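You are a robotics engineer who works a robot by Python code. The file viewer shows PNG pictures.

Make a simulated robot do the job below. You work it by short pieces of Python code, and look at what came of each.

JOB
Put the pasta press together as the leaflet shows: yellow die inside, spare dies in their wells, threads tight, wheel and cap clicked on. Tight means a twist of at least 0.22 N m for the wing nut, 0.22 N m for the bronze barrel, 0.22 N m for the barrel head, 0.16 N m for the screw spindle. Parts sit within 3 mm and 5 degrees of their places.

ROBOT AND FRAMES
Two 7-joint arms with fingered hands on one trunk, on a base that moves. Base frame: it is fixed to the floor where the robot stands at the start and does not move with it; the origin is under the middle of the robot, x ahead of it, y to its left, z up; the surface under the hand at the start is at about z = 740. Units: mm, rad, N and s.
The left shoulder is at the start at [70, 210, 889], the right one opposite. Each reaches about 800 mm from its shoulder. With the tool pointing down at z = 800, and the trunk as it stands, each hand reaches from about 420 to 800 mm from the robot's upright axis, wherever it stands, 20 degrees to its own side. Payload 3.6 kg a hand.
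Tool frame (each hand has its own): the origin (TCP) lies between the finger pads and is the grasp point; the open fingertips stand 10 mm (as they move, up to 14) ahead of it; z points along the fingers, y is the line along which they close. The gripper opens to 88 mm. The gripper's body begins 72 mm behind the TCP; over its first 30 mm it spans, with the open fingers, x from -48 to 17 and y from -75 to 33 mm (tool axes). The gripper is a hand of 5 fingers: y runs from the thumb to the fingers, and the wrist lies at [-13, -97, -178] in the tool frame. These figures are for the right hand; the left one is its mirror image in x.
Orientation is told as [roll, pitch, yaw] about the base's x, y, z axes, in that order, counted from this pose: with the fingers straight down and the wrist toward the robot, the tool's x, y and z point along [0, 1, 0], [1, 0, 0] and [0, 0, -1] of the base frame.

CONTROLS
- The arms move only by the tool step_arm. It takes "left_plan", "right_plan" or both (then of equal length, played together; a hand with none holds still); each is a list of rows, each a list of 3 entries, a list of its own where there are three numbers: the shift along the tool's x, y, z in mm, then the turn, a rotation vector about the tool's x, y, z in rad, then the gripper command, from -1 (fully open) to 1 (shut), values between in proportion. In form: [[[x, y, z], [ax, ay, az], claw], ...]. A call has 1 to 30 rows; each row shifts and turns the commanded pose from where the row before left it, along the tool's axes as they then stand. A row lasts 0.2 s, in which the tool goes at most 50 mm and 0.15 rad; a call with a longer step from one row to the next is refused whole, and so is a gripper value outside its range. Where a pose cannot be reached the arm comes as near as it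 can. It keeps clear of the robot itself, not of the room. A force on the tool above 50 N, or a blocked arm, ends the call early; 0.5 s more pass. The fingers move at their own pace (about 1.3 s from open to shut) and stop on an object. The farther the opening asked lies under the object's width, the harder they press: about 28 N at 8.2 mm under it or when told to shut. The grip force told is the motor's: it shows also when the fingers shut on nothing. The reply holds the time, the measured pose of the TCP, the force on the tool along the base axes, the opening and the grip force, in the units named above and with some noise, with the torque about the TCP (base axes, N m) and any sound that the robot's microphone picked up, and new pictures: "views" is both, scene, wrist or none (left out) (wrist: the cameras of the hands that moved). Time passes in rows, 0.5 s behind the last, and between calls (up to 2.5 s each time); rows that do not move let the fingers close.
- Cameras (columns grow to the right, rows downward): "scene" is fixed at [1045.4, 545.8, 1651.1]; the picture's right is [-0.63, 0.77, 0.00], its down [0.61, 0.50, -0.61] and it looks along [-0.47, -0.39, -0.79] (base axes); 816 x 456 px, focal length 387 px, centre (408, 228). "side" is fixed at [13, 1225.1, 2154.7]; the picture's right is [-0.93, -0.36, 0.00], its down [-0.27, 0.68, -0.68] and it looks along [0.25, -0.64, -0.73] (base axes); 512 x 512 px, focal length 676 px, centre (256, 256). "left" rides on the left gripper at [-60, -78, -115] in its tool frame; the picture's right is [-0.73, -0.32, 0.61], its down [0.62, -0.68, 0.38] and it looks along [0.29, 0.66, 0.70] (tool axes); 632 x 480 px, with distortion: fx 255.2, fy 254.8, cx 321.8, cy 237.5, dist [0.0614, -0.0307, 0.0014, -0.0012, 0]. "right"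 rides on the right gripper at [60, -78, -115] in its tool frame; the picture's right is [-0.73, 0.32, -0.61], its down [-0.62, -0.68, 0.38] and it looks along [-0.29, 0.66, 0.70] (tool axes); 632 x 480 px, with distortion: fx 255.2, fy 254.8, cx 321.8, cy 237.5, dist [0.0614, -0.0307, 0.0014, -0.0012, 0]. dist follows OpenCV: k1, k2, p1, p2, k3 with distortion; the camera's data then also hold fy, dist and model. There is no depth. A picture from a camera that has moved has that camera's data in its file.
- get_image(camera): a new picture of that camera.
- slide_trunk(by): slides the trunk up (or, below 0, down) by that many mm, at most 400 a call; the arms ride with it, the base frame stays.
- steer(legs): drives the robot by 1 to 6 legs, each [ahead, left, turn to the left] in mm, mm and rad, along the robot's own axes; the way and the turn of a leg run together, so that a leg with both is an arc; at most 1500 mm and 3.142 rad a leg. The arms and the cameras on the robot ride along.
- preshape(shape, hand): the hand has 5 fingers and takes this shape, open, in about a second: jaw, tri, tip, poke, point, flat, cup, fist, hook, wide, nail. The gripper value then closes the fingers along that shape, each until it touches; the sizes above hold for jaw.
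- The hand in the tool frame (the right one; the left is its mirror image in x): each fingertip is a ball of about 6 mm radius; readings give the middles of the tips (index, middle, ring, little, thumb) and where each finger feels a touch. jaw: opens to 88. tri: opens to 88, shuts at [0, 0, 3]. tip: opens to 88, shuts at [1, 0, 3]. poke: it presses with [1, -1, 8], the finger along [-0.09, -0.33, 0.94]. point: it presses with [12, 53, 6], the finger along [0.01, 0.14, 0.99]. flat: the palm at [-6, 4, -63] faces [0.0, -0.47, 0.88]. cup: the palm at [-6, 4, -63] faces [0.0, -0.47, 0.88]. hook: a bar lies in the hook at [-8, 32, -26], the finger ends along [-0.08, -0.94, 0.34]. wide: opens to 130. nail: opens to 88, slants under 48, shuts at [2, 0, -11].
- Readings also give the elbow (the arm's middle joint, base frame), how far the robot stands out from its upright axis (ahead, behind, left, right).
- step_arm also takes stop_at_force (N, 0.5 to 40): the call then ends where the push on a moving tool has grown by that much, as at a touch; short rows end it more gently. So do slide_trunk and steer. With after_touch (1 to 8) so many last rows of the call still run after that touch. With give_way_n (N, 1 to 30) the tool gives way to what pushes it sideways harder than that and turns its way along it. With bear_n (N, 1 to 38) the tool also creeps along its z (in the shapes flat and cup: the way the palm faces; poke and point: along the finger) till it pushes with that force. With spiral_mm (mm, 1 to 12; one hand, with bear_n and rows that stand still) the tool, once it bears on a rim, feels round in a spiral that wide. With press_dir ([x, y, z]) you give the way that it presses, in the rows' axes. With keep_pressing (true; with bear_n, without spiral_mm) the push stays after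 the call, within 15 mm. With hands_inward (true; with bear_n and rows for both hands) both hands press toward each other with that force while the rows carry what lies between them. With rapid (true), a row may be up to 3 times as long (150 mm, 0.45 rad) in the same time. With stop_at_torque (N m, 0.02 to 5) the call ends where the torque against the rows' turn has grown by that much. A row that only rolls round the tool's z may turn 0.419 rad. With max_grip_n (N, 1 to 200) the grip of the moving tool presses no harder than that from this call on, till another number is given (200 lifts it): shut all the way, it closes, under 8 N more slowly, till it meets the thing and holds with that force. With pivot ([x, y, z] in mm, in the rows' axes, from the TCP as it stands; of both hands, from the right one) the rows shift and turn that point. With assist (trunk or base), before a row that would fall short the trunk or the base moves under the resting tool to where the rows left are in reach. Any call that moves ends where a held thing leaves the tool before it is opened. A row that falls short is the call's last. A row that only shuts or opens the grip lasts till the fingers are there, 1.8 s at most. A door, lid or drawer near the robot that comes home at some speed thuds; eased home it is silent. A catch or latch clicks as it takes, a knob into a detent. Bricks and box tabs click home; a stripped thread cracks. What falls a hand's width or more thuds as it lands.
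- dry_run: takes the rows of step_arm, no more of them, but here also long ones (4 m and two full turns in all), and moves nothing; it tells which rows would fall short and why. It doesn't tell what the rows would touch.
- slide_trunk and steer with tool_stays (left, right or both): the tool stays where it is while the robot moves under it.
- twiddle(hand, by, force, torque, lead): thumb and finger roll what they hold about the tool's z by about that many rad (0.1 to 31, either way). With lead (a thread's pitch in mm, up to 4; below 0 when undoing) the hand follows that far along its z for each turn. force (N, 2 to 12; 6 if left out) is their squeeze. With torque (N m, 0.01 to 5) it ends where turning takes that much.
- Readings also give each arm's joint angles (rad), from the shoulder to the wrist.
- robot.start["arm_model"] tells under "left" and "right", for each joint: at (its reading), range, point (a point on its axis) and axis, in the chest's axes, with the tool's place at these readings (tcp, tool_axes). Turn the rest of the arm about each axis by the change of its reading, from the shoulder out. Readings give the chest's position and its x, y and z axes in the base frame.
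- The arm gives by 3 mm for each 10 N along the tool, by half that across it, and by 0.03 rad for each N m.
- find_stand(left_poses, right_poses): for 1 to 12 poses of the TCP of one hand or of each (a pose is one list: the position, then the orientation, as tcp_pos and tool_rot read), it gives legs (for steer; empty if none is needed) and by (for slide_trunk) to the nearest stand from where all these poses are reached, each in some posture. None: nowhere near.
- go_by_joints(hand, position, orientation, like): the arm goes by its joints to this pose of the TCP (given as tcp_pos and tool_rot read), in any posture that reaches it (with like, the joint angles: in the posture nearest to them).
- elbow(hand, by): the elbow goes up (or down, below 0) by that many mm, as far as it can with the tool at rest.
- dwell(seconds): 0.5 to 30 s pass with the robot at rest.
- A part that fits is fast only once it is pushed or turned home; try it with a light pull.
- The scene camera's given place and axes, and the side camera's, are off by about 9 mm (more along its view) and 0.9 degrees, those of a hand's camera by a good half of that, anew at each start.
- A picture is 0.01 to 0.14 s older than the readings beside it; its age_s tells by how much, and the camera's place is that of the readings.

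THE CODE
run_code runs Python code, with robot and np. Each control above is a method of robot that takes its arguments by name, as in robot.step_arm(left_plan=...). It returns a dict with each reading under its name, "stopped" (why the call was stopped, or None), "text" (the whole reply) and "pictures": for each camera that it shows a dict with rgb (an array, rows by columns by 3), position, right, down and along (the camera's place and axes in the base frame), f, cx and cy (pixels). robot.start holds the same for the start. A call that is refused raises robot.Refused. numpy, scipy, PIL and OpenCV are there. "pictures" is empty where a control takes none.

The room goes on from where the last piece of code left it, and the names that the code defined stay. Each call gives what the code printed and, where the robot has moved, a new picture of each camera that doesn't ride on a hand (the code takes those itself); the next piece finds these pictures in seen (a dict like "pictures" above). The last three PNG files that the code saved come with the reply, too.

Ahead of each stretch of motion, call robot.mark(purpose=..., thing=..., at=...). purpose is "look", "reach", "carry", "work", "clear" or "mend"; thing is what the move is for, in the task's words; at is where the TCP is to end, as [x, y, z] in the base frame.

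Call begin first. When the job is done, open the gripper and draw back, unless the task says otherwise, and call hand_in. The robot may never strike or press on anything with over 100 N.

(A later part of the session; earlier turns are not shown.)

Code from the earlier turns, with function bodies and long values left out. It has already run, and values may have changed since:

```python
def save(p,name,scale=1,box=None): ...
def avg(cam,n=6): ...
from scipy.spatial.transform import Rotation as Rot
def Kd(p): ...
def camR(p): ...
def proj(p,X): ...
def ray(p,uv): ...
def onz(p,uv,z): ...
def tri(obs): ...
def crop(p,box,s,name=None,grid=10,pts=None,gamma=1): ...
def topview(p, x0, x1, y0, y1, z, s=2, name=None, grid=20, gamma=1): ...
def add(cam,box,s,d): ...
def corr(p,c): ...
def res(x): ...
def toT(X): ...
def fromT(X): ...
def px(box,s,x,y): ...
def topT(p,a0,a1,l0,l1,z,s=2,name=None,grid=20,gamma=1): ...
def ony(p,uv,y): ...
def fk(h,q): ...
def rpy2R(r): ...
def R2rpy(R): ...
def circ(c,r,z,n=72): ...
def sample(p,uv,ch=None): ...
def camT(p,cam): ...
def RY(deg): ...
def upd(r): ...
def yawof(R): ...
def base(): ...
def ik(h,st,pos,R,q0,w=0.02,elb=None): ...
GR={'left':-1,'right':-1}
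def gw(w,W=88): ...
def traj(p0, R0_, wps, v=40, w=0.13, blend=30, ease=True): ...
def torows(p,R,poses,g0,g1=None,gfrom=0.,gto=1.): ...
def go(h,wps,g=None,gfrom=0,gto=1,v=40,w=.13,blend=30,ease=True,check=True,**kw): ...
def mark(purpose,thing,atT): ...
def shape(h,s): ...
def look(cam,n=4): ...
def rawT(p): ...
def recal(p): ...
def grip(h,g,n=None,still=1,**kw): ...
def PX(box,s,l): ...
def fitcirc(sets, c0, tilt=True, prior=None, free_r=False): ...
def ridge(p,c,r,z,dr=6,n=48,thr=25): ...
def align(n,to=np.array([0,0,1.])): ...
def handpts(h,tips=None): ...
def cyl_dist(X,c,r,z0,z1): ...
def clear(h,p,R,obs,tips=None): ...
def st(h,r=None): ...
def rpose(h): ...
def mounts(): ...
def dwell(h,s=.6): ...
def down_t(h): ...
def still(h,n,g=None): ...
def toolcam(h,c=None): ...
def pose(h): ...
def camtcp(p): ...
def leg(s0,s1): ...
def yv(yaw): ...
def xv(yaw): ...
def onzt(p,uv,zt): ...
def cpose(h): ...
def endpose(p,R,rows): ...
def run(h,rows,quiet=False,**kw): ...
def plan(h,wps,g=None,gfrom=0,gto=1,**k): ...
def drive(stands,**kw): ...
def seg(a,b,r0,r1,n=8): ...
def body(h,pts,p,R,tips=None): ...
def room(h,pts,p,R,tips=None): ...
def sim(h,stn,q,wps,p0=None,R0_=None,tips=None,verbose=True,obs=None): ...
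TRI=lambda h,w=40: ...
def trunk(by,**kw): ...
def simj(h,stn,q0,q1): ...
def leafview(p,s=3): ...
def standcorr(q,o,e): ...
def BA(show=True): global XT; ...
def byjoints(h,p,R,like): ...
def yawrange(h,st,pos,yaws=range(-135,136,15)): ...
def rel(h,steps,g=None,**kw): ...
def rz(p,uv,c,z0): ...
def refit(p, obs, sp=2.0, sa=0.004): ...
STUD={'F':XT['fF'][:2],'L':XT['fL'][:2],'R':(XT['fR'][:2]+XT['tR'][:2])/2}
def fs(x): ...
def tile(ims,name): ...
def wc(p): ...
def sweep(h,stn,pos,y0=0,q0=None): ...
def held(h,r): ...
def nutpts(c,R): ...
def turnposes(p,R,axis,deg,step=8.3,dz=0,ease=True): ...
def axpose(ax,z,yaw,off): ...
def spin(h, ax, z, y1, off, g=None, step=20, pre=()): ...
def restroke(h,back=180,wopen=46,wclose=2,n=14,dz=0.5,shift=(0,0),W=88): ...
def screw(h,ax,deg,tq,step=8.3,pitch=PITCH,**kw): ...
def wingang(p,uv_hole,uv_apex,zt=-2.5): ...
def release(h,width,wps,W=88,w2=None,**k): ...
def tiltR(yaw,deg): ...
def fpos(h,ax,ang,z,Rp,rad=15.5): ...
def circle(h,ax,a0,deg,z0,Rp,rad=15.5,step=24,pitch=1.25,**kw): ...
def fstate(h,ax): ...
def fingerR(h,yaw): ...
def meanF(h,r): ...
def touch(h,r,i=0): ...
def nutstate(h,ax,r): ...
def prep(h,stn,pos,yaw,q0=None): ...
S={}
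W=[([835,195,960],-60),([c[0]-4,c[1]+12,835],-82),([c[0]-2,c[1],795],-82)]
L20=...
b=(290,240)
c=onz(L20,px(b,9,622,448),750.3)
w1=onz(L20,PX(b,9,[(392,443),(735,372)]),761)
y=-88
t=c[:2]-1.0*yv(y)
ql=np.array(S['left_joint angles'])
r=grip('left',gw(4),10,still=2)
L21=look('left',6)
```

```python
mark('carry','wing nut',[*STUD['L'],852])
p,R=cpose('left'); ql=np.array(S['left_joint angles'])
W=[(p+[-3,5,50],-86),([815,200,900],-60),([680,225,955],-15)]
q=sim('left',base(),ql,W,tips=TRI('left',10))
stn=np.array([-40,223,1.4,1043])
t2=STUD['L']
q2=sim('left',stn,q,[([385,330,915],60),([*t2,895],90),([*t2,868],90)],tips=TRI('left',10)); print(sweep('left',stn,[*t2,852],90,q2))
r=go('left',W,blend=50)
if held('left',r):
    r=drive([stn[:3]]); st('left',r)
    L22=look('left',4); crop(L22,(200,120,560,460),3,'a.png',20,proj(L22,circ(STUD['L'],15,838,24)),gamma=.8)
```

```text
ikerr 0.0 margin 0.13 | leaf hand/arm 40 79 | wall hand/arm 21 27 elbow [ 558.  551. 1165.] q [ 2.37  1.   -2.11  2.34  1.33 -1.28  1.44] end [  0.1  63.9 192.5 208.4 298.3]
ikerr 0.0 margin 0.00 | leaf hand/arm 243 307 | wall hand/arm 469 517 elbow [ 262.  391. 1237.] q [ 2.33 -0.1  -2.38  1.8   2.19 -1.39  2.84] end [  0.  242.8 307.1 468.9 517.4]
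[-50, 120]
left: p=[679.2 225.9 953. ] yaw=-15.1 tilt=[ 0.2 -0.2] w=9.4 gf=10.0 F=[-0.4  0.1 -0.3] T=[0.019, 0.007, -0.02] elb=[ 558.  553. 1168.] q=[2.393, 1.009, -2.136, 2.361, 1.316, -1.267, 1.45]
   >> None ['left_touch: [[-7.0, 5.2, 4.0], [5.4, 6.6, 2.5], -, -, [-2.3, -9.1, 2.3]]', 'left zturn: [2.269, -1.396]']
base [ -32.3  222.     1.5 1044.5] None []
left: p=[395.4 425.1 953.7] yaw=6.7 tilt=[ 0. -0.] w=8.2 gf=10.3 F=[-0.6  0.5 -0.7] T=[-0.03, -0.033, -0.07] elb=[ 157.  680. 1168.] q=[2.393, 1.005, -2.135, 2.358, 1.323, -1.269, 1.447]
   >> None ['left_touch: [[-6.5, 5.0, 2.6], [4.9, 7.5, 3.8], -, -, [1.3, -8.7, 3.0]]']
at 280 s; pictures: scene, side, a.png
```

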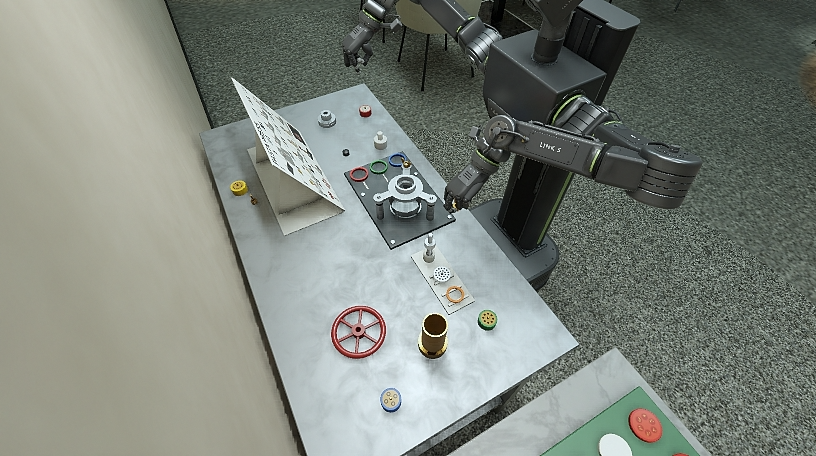

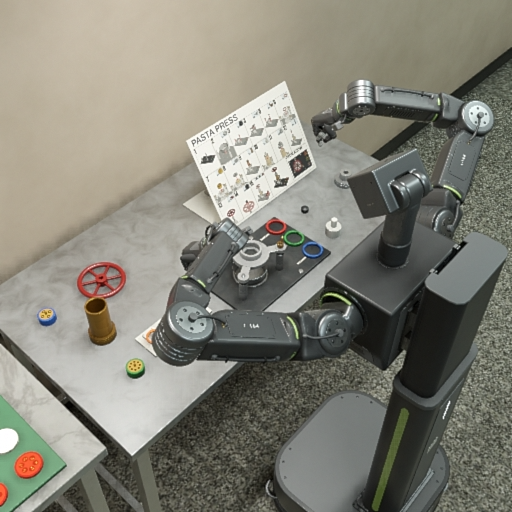

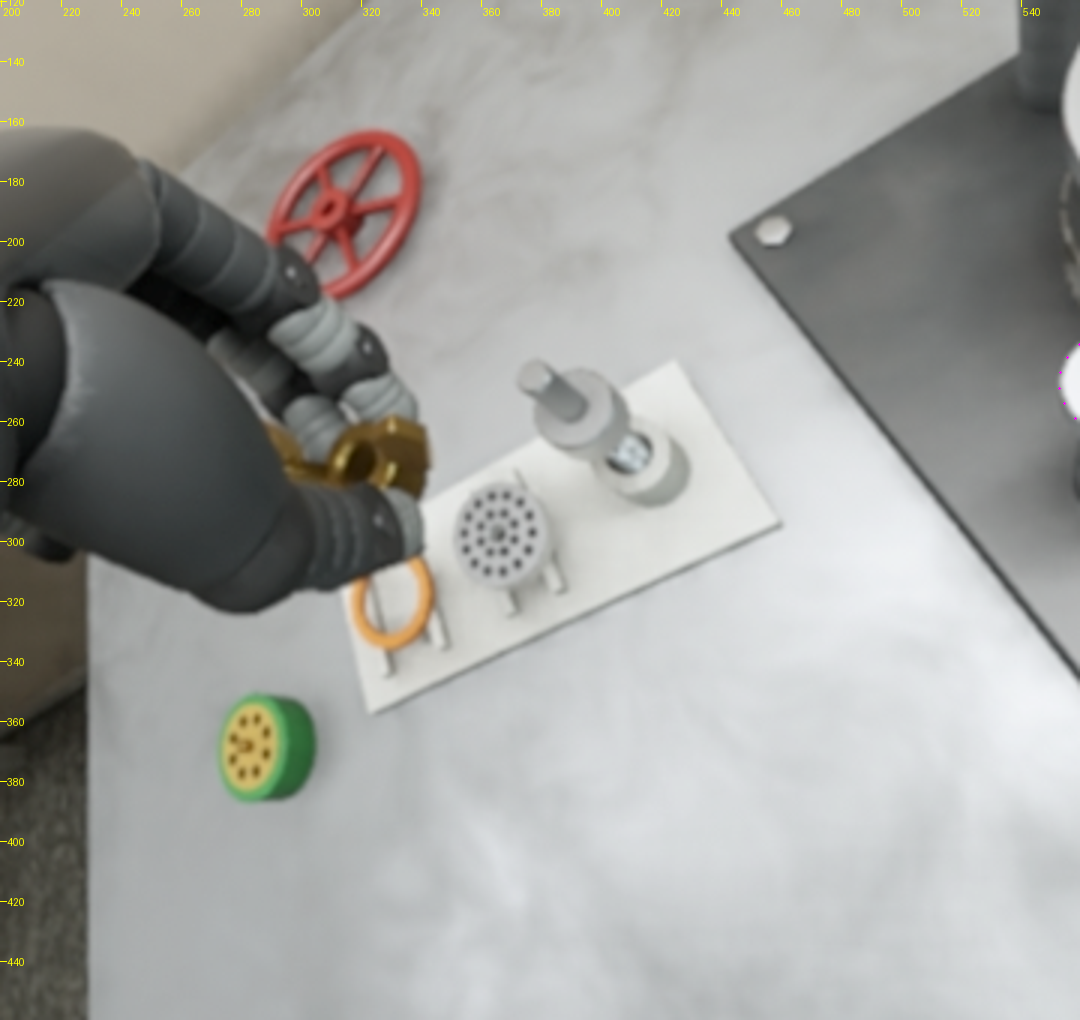

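```python
b=(290,235)
X,Xt=onzt(L21,px((290,220),9,275,478),0.6); print(Xt)
tile([crop(L21,(290,240,350,300),10,None,5,gamma=.6),crop(L22,(290,240,350,300),10,None,5,gamma=.6)],'a.png')
print(S['left_fingertips'])
p,R=cpose('left')
def long_rows(h,wps,p=None,R=None):
    if p is None: p,R=cpose(h)
    return torows(p,R,[(np.array(a,float),RY(y) if np.isscalar(y) else y) for a,y in wps],GR[h])
for y0 in (60,80):
    wps=[([385,330,915],y0*.6),([*t2,895],y0),([*t2,852],y0)]+[([*t2,852],y0-k) for k in range(20,241,20)]
    print(y0,robot.dry_run(left_plan=long_rows('left',wps))['text'][:400])
```

```text
[0.5  1.91 0.6 ]
[[-8.4, 8.2, 3.2], [7.2, 10.8, 3.1], [21.1, -3.5, -54.6], [31.2, -3.7, -59.9], [1.3, -13.1, 2.8]]
60 every row is in reach
left fingertips at the last pose, as now bent (base frame): [[460.0, 144.0, 849.0], [452.0, 131.0, 849.0], [461.0, 112.0, 907.0], [457.0, 103.0, 912.0], [476.0, 127.0, 849.0]]
80 every row is in reach
left fingertips at the last pose, as now bent (base frame): [[457.0, 141.0, 849.0], [454.0, 126.0, 849.0], [468.0, 112.0, 907.0], [468.0, 102.0, 912.0], [478.0, 132.0, 849.0]]
at 280 s; pictures: scene, side, a.png
```

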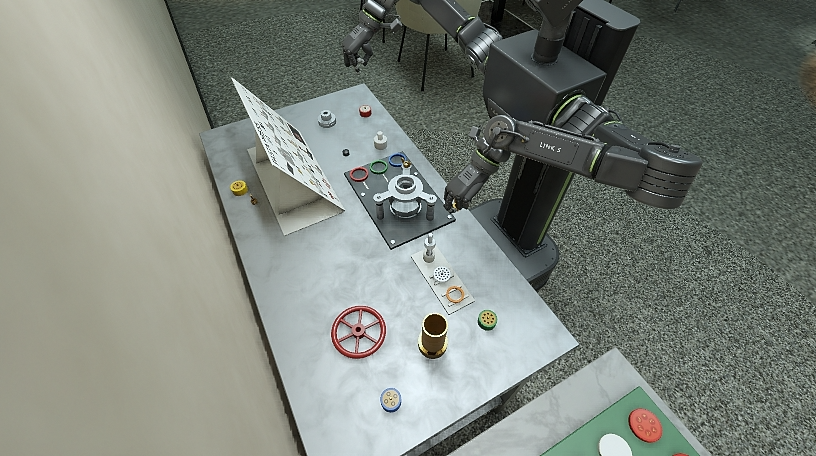

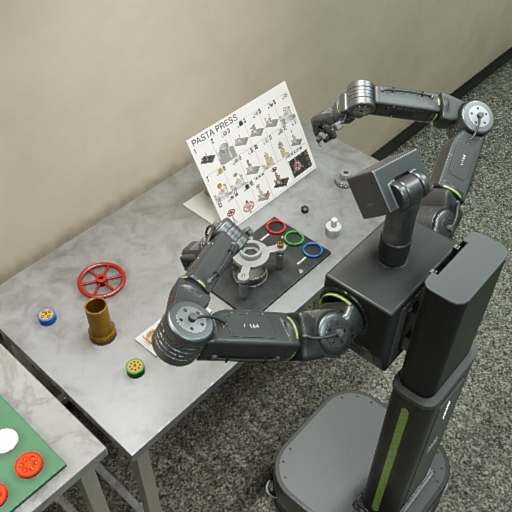

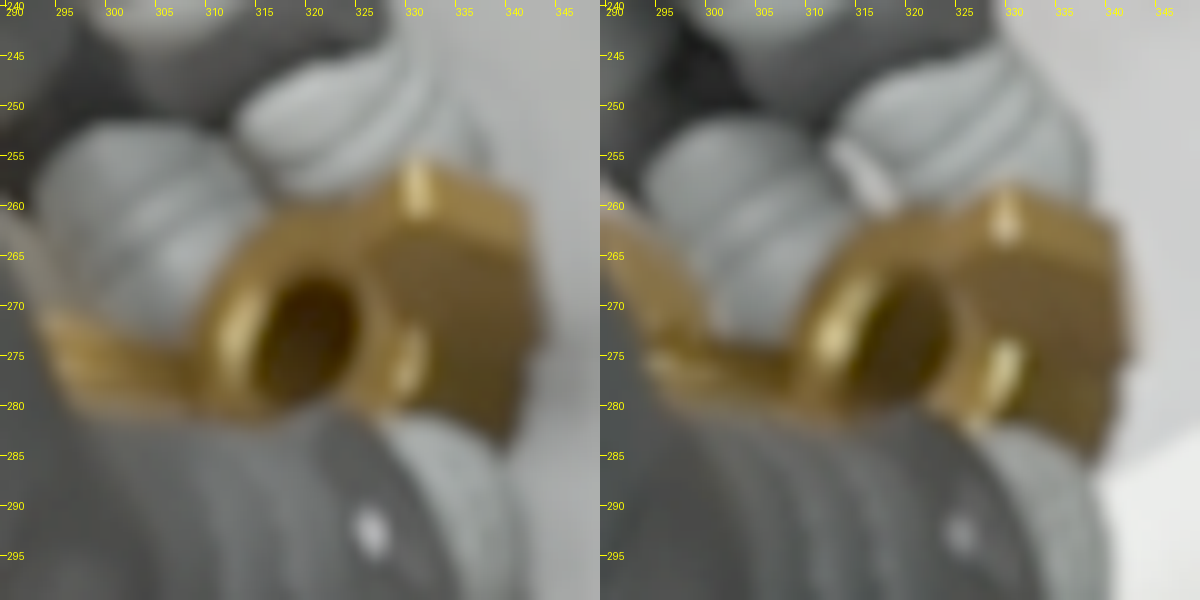

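```python
y=70; t2=STUD['L']-(RY(y)@[.5,.5,0])[:2]
r=go('left',[([385,335,915],42),([*t2,893],y),([*t2,870],y)],blend=30)
L23=look('left',6)
crop(L23,(280,230,390,340),9,'a.png',10,proj(L23,np.vstack([circ(STUD['L'],15,838,24),circ(STUD['L'],4,844.5,12)])),gamma=.7)
```

```text
left: p=[384.9 293.9 869.7] yaw=70.1 tilt=[-0.1  0.3] w=8.9 gf=9.8 F=[-0.4  0.4 -0.6] T=[-0.03, -0.033, 0.0] elb=[ 258.  411. 1245.] q=[2.353, -0.024, -2.321, 1.953, 1.946, -1.332, 2.717]
   >> None ['left_touch: [[-6.0, 5.2, 4.6], [4.3, 7.5, 2.8], -, -, [-0.9, -8.6, 3.5]]', 'left zturn: [1.92, -0.873]']
at 283 s; pictures: scene, side, a.png
```

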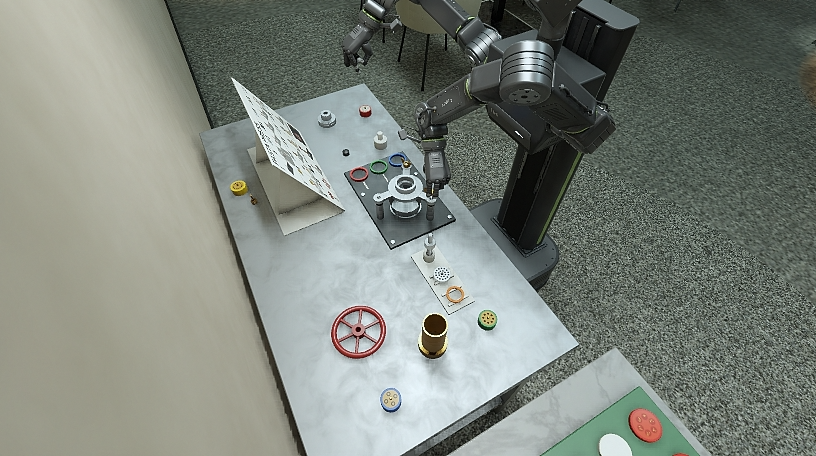

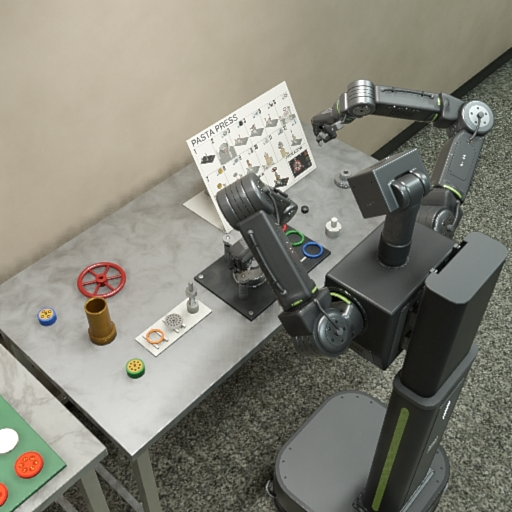

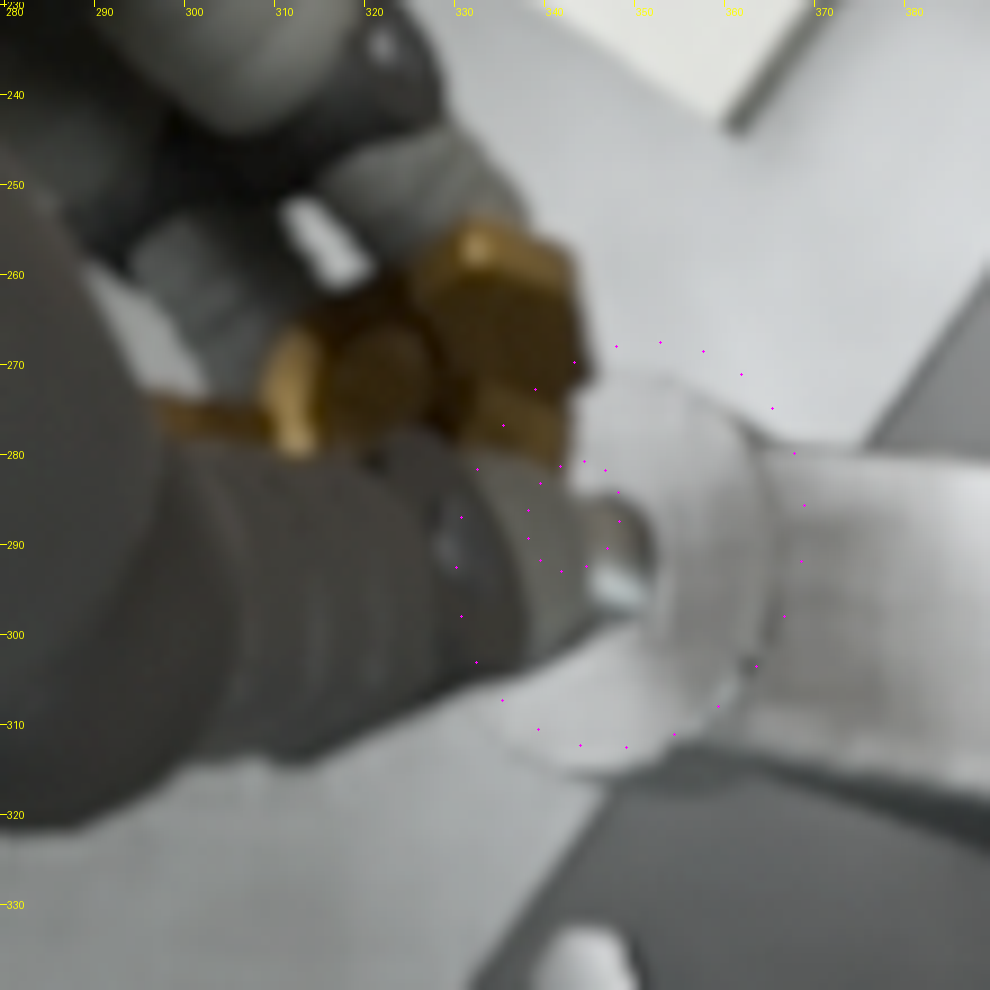

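```python
b=(280,230)
uv=PX(b,9,[(600,368),(680,382),(740,425),(778,520),(770,610),(735,695),(680,750),(600,778),(520,755),(470,705)])
cpad,_=fitcirc([(L23,uv,15,0)],[*STUD['L'],838],tilt=False,prior=.1,free_r=True)
cpad2,_=fitcirc([(L23,uv,15,0)],[*STUD['L'],838],tilt=False,prior=3)
for zt in(-1,0,1): print(onzt(L23,px(b,9,378,375),zt))
print(camtcp(L23)[0],S['left_fingertips'])
crop(L23,(280,230,390,340),9,'a.png',10,proj(L23,np.vstack([circ(cpad,15,838,24),circ(cpad,5,838,12),nutpts(onzt(L23,px(b,9,378,375),0)[0],Rot.from_euler('z',70-90+24,degrees=True).as_matrix())])),gamma=.5)
```

```text
centre [380.57 294.73 838.  ] tilt deg [-0. -0.] dr [-0.11] rms 0.18
centre [380.39 295.29 837.2 ] tilt deg [-0. -0.] dr [0.] rms 0.18
(array([386.24, 294.51, 870.72]), array([-1.53,  0.9 , -1.  ]))
(array([386.02, 295.39, 869.73]), array([-1.03,  1.64, -0.  ]))
(array([385.8 , 296.27, 868.73]), array([-0.52,  2.39,  1.  ]))
[384.5  294.19 869.72] [[-8.4, 9.4, 3.8], [7.2, 10.4, 3.1], [21.1, -3.5, -54.6], [31.2, -3.7, -59.9], [-1.4, -13.5, 2.9]]
at 283 s; pictures: a.png
```

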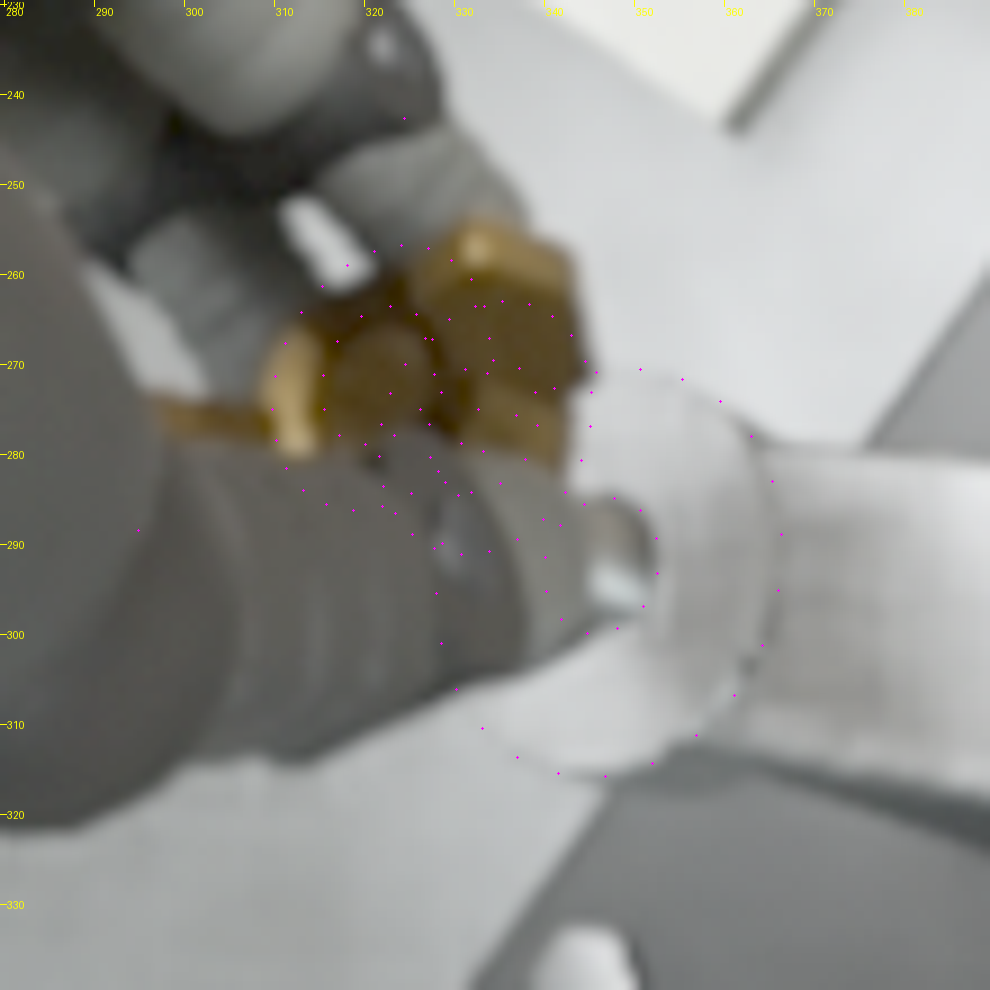

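```python
d=np.array([-5.7,0.2])
r=rel('left',[[*(d*.6),-2],[*d,-6]]+[[*d,-z] for z in (9,11,13,14.5,16,17.5,19,20.5,22,23.5)],stop_at_force=2.5)
L24=look('left',6); crop(L24,(280,230,390,340),9,'a.png',10,proj(L24,circ(cpad,15,838,24)),gamma=.6)
```

```text
left: p=[378.4 294.3 857.9] yaw=70.1 tilt=[-0.   0.2] w=8.8 gf=9.9 F=[0.5 0.3 0.3] T=[-0.024, -0.02, -0.06] elb=[ 268.  408. 1236.] q=[2.314, -0.017, -2.307, 1.976, 1.908, -1.34, 2.77]
   >> stopped in row 7 (left hand): the force on the tool changed by as much as was asked; the commanded pose now lies on the row's line, as far along as the tool got ['left_touch: [[-5.7, 6.0, 4.0], [5.4, 7.5, 3.3], -, -, [-0.3, -9.0, 2.6]]', 'left zturn: [2.094, -0.873]', "stopped in row 7 (left hand): the force on the tool changed by as much as was asked; the commanded pose now lies on the row's line, as far along as the tool got"]
at 285 s; pictures: scene, side, a.png
```

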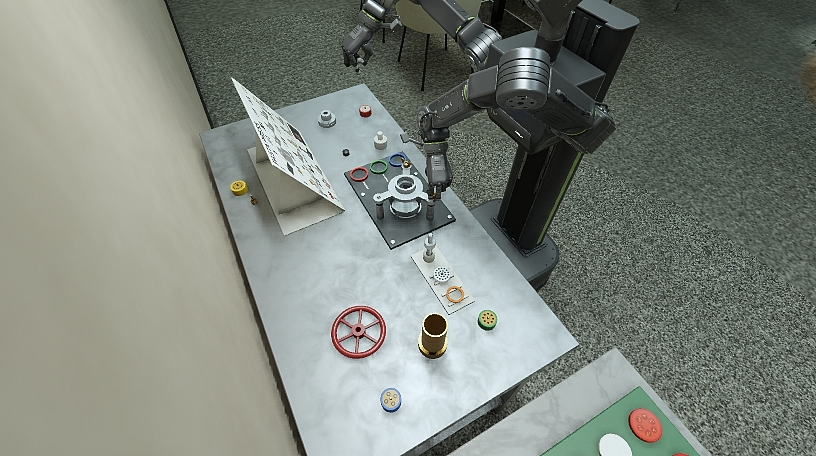

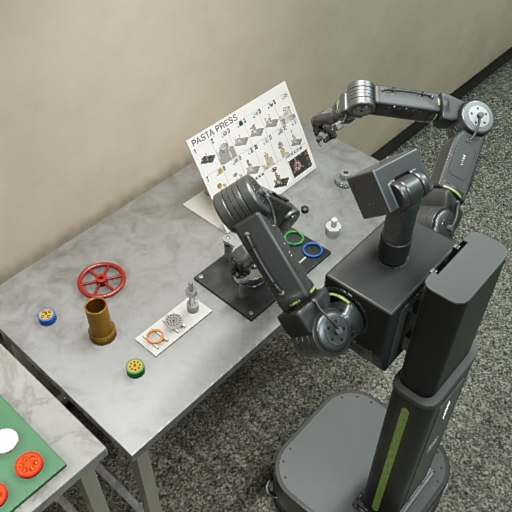

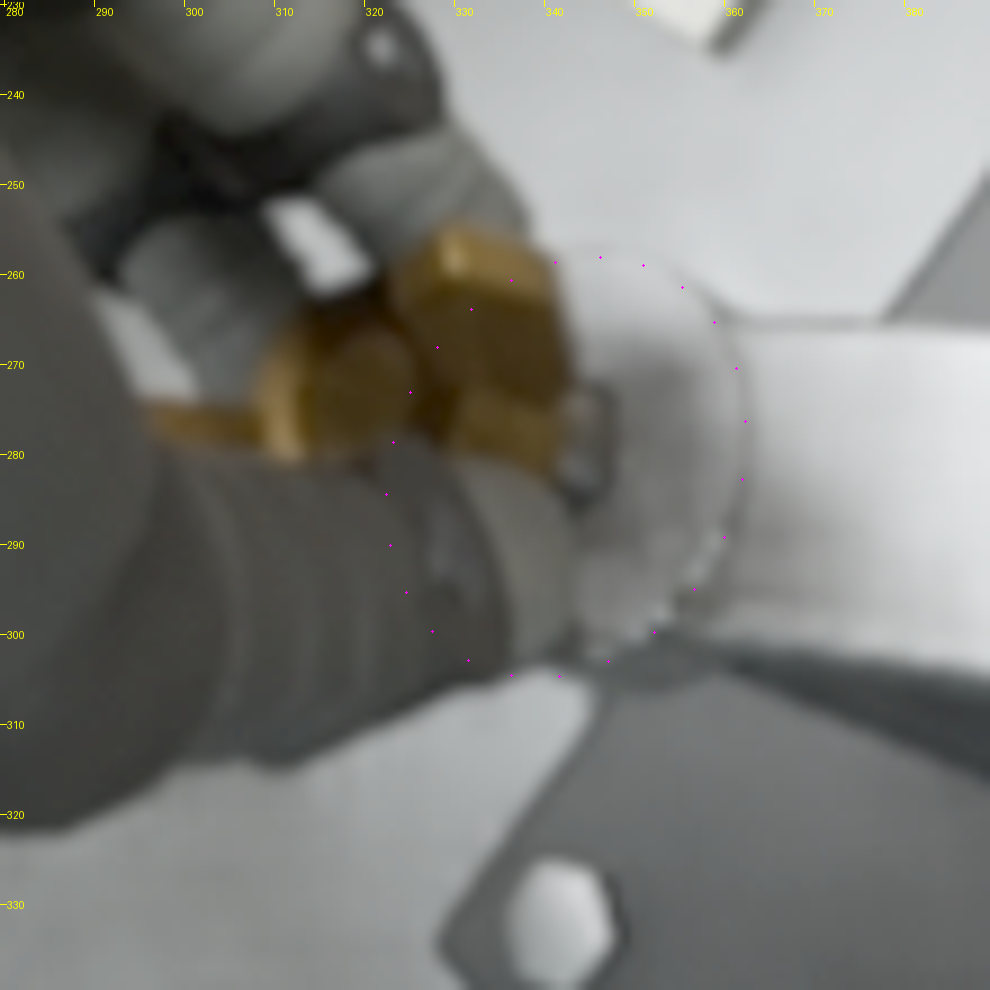

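```python
b=(280,230)
uv=PX(b,9,[(570,246),(620,244),(680,272),(720,312),(752,400),(748,490),(715,570),(665,625),(600,660)])
cpad,_=fitcirc([(L24,uv,15,0)],[*STUD['L'],837.6],tilt=False,prior=.1,free_r=True)
for zt in(-1,0,1): print(onzt(L24,px(b,9,362,385),zt))
print(camtcp(L24)[0],S['left_fingertips'])
```

```text
centre [381.07 295.23 837.6 ] tilt deg [-0. -0.] dr [0.43] rms 0.14
(array([379.32, 295.09, 858.92]), array([-0.2 ,  1.06, -1.  ]))
(array([379.09, 295.98, 857.92]), array([ 0.32,  1.81, -0.  ]))
(array([378.86, 296.86, 856.92]), array([0.83, 2.55, 1.  ]))
[378.77 294.17 857.91] [[-8.4, 9.4, 3.8], [7.8, 10.2, 3.7], [21.1, -3.5, -54.6], [31.2, -3.7, -59.9], [0.4, -12.8, 3.2]]
at 285 s; pictures: none, as the robot has not moved
```

```python
p,R=cpose('left')
r=run('left',torows(p,R,[(p+[1.7,-.2,0],R)],GR['left'])+still('left',5),bear_n=3.5,give_way_n=1)
L24=look('left',6); crop(L24,(280,230,390,340),9,'a.png',10,proj(L24,circ(cpad,15,837.6,24)),gamma=.6); print(S['left_fingertips'])
```

```text
left: p=[381.7 293.1 853.6] yaw=70.2 tilt=[0.1 0.2] w=9.5 gf=9.5 F=[ 1.  -0.3  1.8] T=[0.018, -0.047, -0.01] elb=[ 267.  408. 1232.] q=[2.302, -0.023, -2.313, 1.965, 1.901, -1.337, 2.77]
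   >> None ['left_mean force: [1.77, -0.17, 0.22]', 'left_touch: [[-6.6, 6.9, 3.8], [6.0, 7.2, 3.2], -, -, [0.5, -8.7, 2.2]]', 'left zturn: [2.094, -0.873]']
[[-9.1, 8.0, 4.1], [6.8, 10.4, 2.7], [21.1, -3.5, -54.6], [31.2, -3.7, -59.9], [0.6, -13.1, 2.0]]
at 287 s; pictures: scene, side, a.png
```

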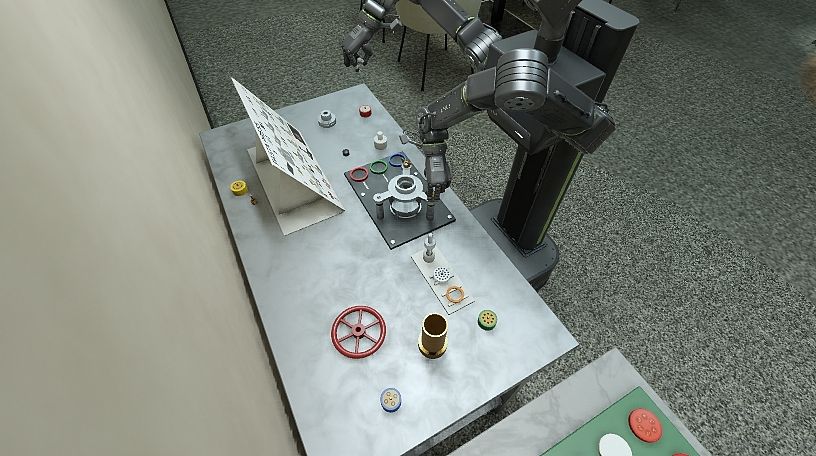

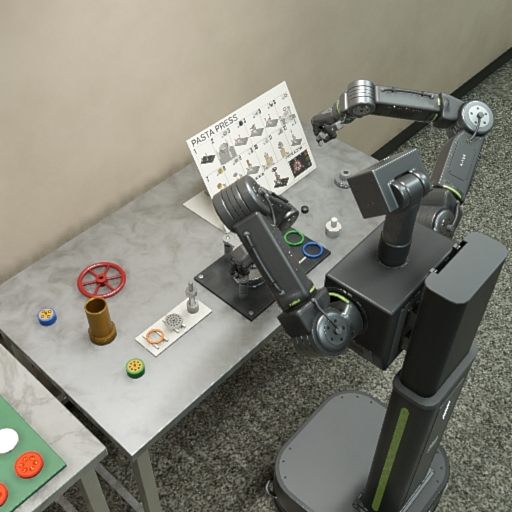

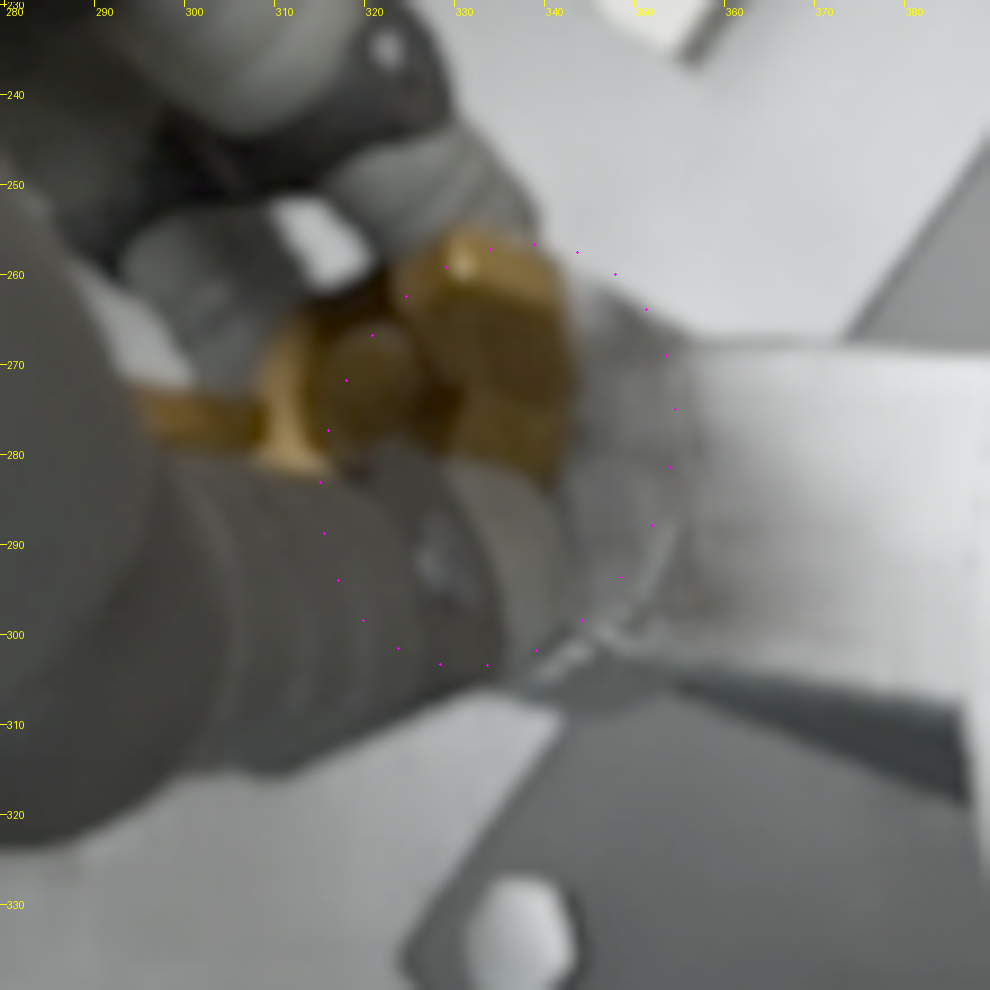

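```python
mark('work','wing nut',[*STUD['L'],852])
p,R=cpose('left'); ax=p+R@[.2,.3,0]; print(ax)
rows=torows(p,R,turnposes(p,R,ax,-225),GR['left']); print(len(rows),robot.dry_run(left_plan=rows)['text'][:30])
r=run('left',rows,bear_n=3,stop_at_torque=.2)
print(S['left_fingertips'])
L25=look('left',6); crop(L25,(280,230,390,340),9,'a.png',10,proj(L25,circ(cpad,15,837.6,24)),gamma=.6)
```

```text
[381.63 293.49 853.63]
29 every row is in reach
left fin
left: p=[381.2 294.6 851.4] yaw=-155.2 tilt=[-0.2 -0.5] w=8.3 gf=9.9 F=[0.  1.6 2.5] T=[0.013, -0.006, 0.07] elb=[ 304.  554. 1096.] q=[1.792, 0.48, -1.92, 1.602, 2.423, -1.426, -1.805]
   >> None ['left_touch: [[-6.2, 6.1, 4.4], [5.2, 7.8, 3.5], -, -, [0.0, -7.6, 1.7]]', 'left zturn: [0.349, -1.396]']
[[-9.1, 8.2, 4.5], [6.8, 10.8, 2.9], [21.1, -3.5, -54.6], [31.2, -3.7, -59.9], [0.5, -11.9, 2.3]]
at 293 s; pictures: scene, side, a.png
```

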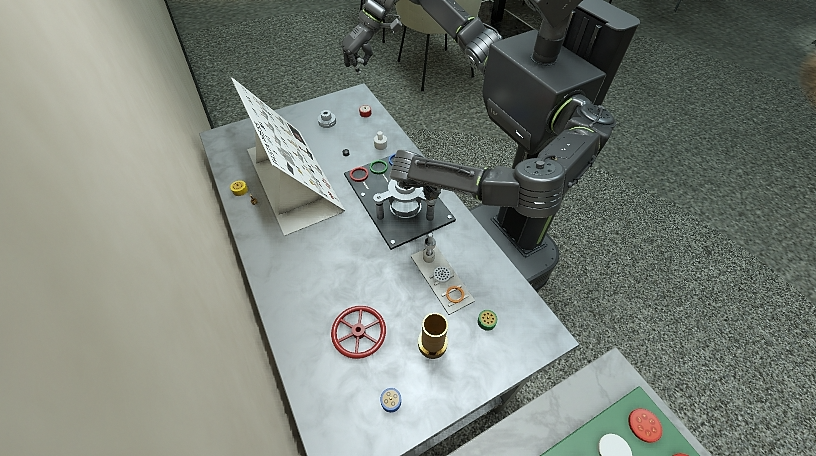

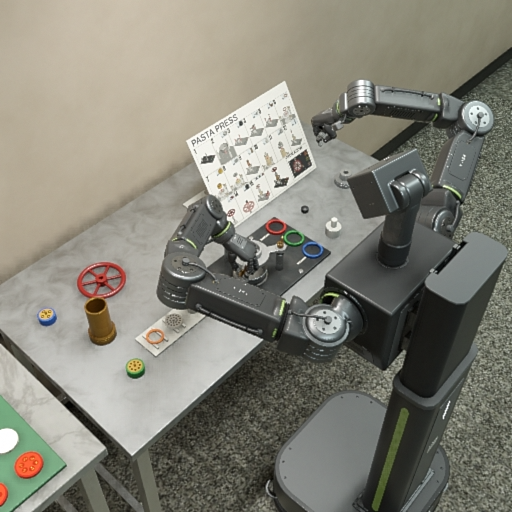

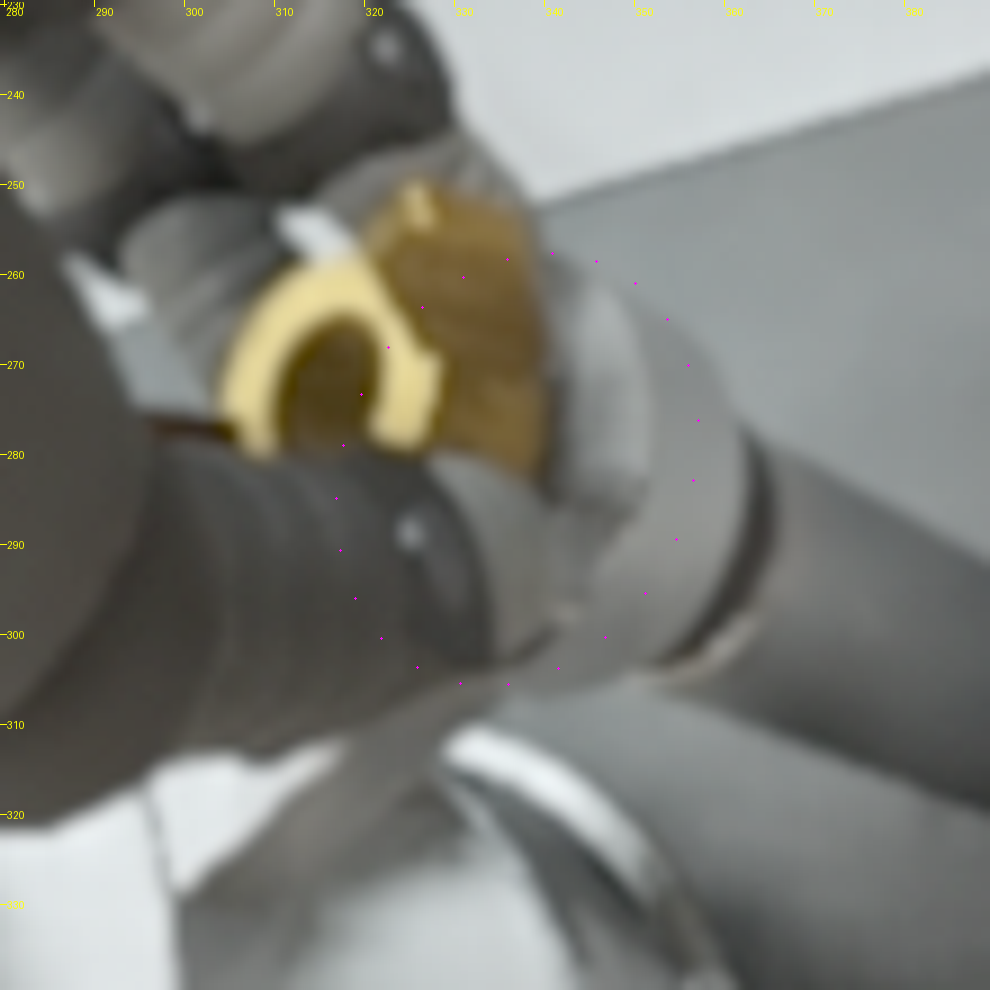

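```python
r=rel('left',[[0,0,z] for z in (1,2,3,4,5)],stop_at_force=3.5)
print(S['left_fingertips'])
b=(280,230)
hub=onz(L25,px(b,9,330,390),854.3); ap=onz(L25,px(b,9,418,205),865.0); wa=np.degrees(np.arctan2(*(ap-hub)[1::-1])); print(hub,ap,wa,np.linalg.norm((ap-hub)[:2]))
```

```text
left: p=[380.7 294.1 853.2] yaw=-155.2 tilt=[-0.3 -0.5] w=9.2 gf=9.9 F=[-2.2  1.3 -2.2] T=[-0.002, 0.032, 0.0] elb=[ 304.  554. 1105.] q=[1.831, 0.466, -1.974, 1.604, 2.463, -1.401, -1.833]
   >> stopped in row 5 (left hand): the force on the tool changed by as much as was asked; the commanded pose now lies on the row's line, as far along as the tool got ['left_touch: [[-4.4, 6.6, 4.3], [5.6, 8.2, 3.1], -, -, [0.5, -8.7, 1.8]]', 'left zturn: [0.349, -1.396]', "stopped in row 5 (left hand): the force on the tool changed by as much as was asked; the commanded pose now lies on the row's line, as far along as the tool got"]
[[-8.2, 8.2, 3.8], [6.8, 10.8, 2.9], [21.1, -3.5, -54.6], [31.2, -3.7, -59.9], [0.4, -13.3, 1.8]]
[380.49 293.   854.3 ] [375.41 307.97 865.  ] 108.75582936767722 15.809468692916212
at 295 s; pictures: scene, side
```

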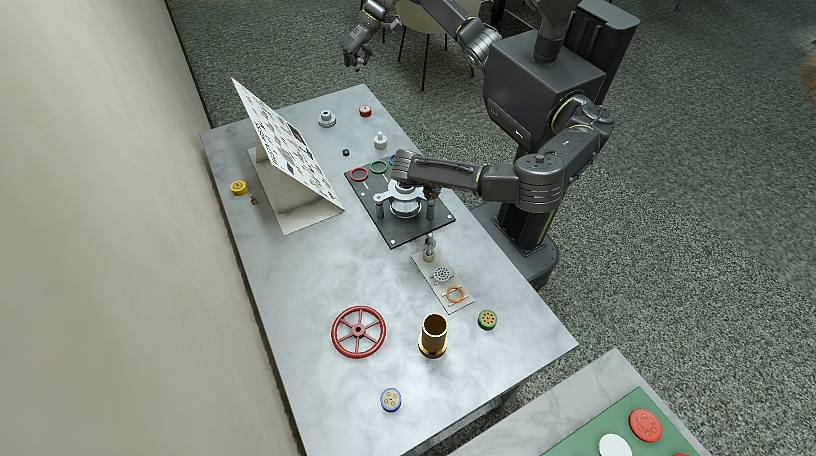

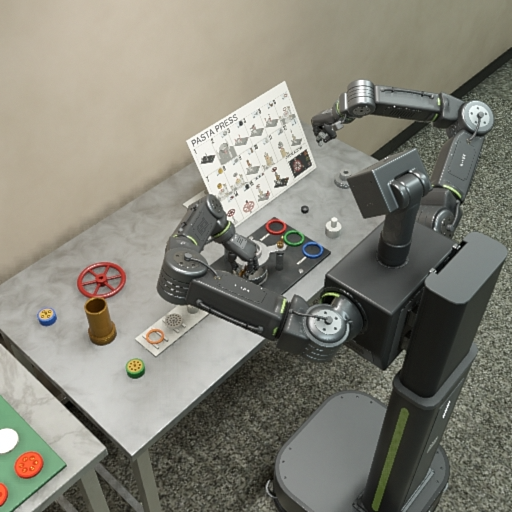

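```python
AX=np.array([381.0,294.2]); Rp=fingerR('left',-70); a0=172
p,R=cpose('left')
r=release('left',44,[(25,None),(fpos('left',AX,a0,895,Rp,15.5),Rp)],v=25,w=.14,blend=15)
shape('left','poke')
L26=look('left',6); crop(L26,(280,220,420,360),7,'a.png',10,proj(L26,np.vstack([circ(AX,15,837.6,24),circ(AX,8.8,854.3,24)])),gamma=.6)
```

```text
left: p=[367.1 297.1 897.9] yaw=-69.1 tilt=[  1.9 -19.4] w=43.2 gf=0.1 F=[ 0.7 -0.1  0.2] T=[0.009, 0.004, 0.0] elb=[ 188.  685. 1121.] q=[2.103, 1.005, -2.227, 2.248, 2.187, -0.309, -0.496]
   >> None ['left zturn: [2.618, -0.175]']
left: p=[367.  297.2 897.8] yaw=-69.1 tilt=[  1.9 -19.4] w=0.0 gf=0.0 F=[-0.4 -0.1  0.1] T=[0.006, 0.013, 0.0] elb=[ 188.  685. 1121.] q=[2.103, 1.005, -2.227, 2.248, 2.187, -0.309, -0.497]
[[-1.1, 3.8, 3.9], [7.8, -2.8, -35.4], [20.5, -6.2, -43.8], [32.5, -8.7, -46.3], [-9.6, 1.1, -31.9]]
at 302 s; pictures: scene, side, a.png
```

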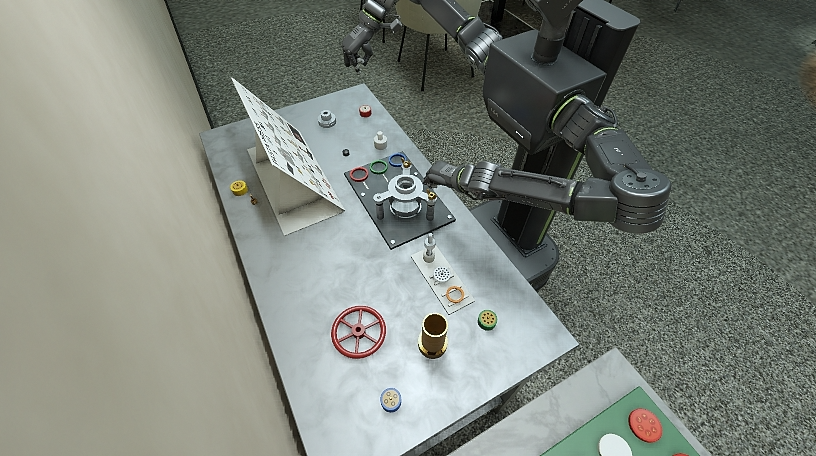

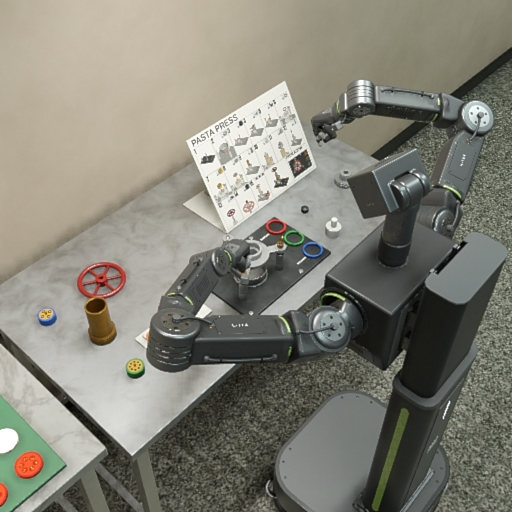

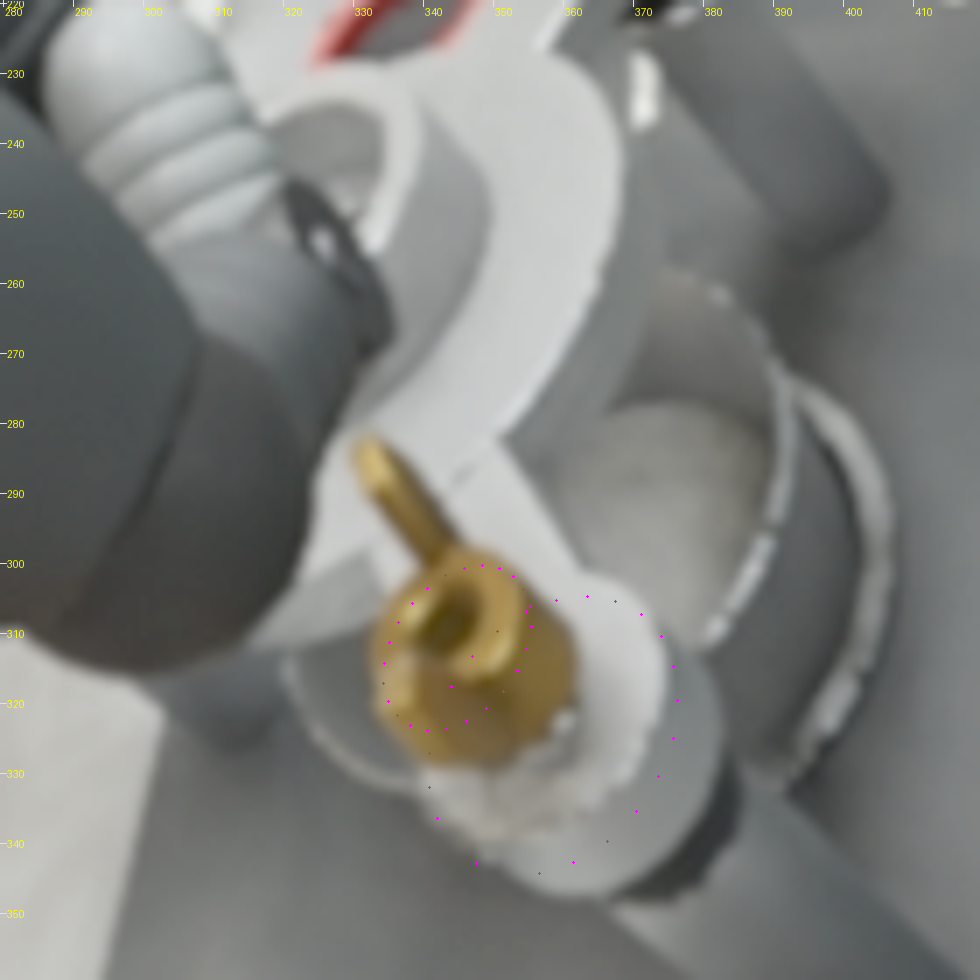

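```python
b=(280,220)
hub=onz(L26,px(b,7,450,612),854.3); ap=onz(L26,PX(b,7,[(372,455),(398,700)]),865); print(hub,ap,ap.mean(0),np.degrees(np.arctan2(*(ap[0]-ap[1])[1::-1])))
cp,_=fitcirc([(L26,PX(b,7,[(600,574),(645,603),(668,680),(655,740),(625,785),(570,825),(500,843),(450,830),(422,790)]),15,0)],[*AX,837.6],tilt=False,prior=2)
print(camtcp(L26)[0],pose('left')[0],cpose('left')[0])
```

```text
[382.19 290.16 854.3 ] [[386.35 276.76 865.  ]
 [378.46 306.34 865.  ]] [382.41 291.55 865.  ] -75.0657251801984
centre [380.61 292.81 840.38] tilt deg [-0. -0.] dr [0.] rms 0.27
[367.33 297.66 897.24] [367.01 297.22 897.77] [367.02 298.63 897.66]
at 302 s; pictures: none, as the robot has not moved
```

```python
AX=np.array([381.0,293.6]); a0=170
p,R=cpose('left')
poses=traj(p,R,[(fpos('left',AX,a0,872,Rp,16.5),Rp),(fpos('left',AX,a0,856,Rp,16),Rp)],v=14,blend=4)
r=run('left',torows(p,R,poses,GR['left'])); fstate('left',AX)
if np.linalg.norm(toT(S['left_wrist_force']))<4:
    r=circle('left',AX,a0,720,856,Rp,rad=14.7,step=24,stop_at_force=10)
L27=look('left',4); crop(L27,(270,220,390,340),7,'a.png',10,gamma=.6)
```

```text
left: p=[367.4 297.9 859. ] yaw=-69.1 tilt=[  1.8 -19.4] w=0.0 gf=0.1 F=[-1.  -1.2 -0.2] T=[0.026, -0.011, 0.05] elb=[ 198.  679. 1103.] q=[1.991, 0.99, -2.246, 2.231, 2.126, -0.239, -0.536]
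   >> None ['left zturn: [2.793, -0.175]']
   tip [-1.6, 0.2, 2.1] r 15.2 ang 169 z 857.2 torque about stud 0.070
left: p=[367.7 300.6 857.9] yaw=-69.3 tilt=[  1.5 -19.5] w=0.0 gf=0.1 F=[-0.7  0.1  0.7] T=[0.013, -0.006, 0.02] elb=[ 199.  684. 1099.] q=[1.963, 1.002, -2.225, 2.22, 2.138, -0.258, -0.562]
   >> stopped in row 18 (left hand): the force on the tool changed by as much as was asked; the commanded pose now lies on the row's line, as far along as the tool got ['left zturn: [2.793, -0.175]', "stopped in row 18 (left hand): the force on the tool changed by as much as was asked; the commanded pose now lies on the row's line, as far along as the tool got"]
   tip [-2.3, -0.7, 1.8] r 16.9 ang 158 z 856.2 torque about stud 0.024
at 308 s; pictures: scene, side, a.png
```

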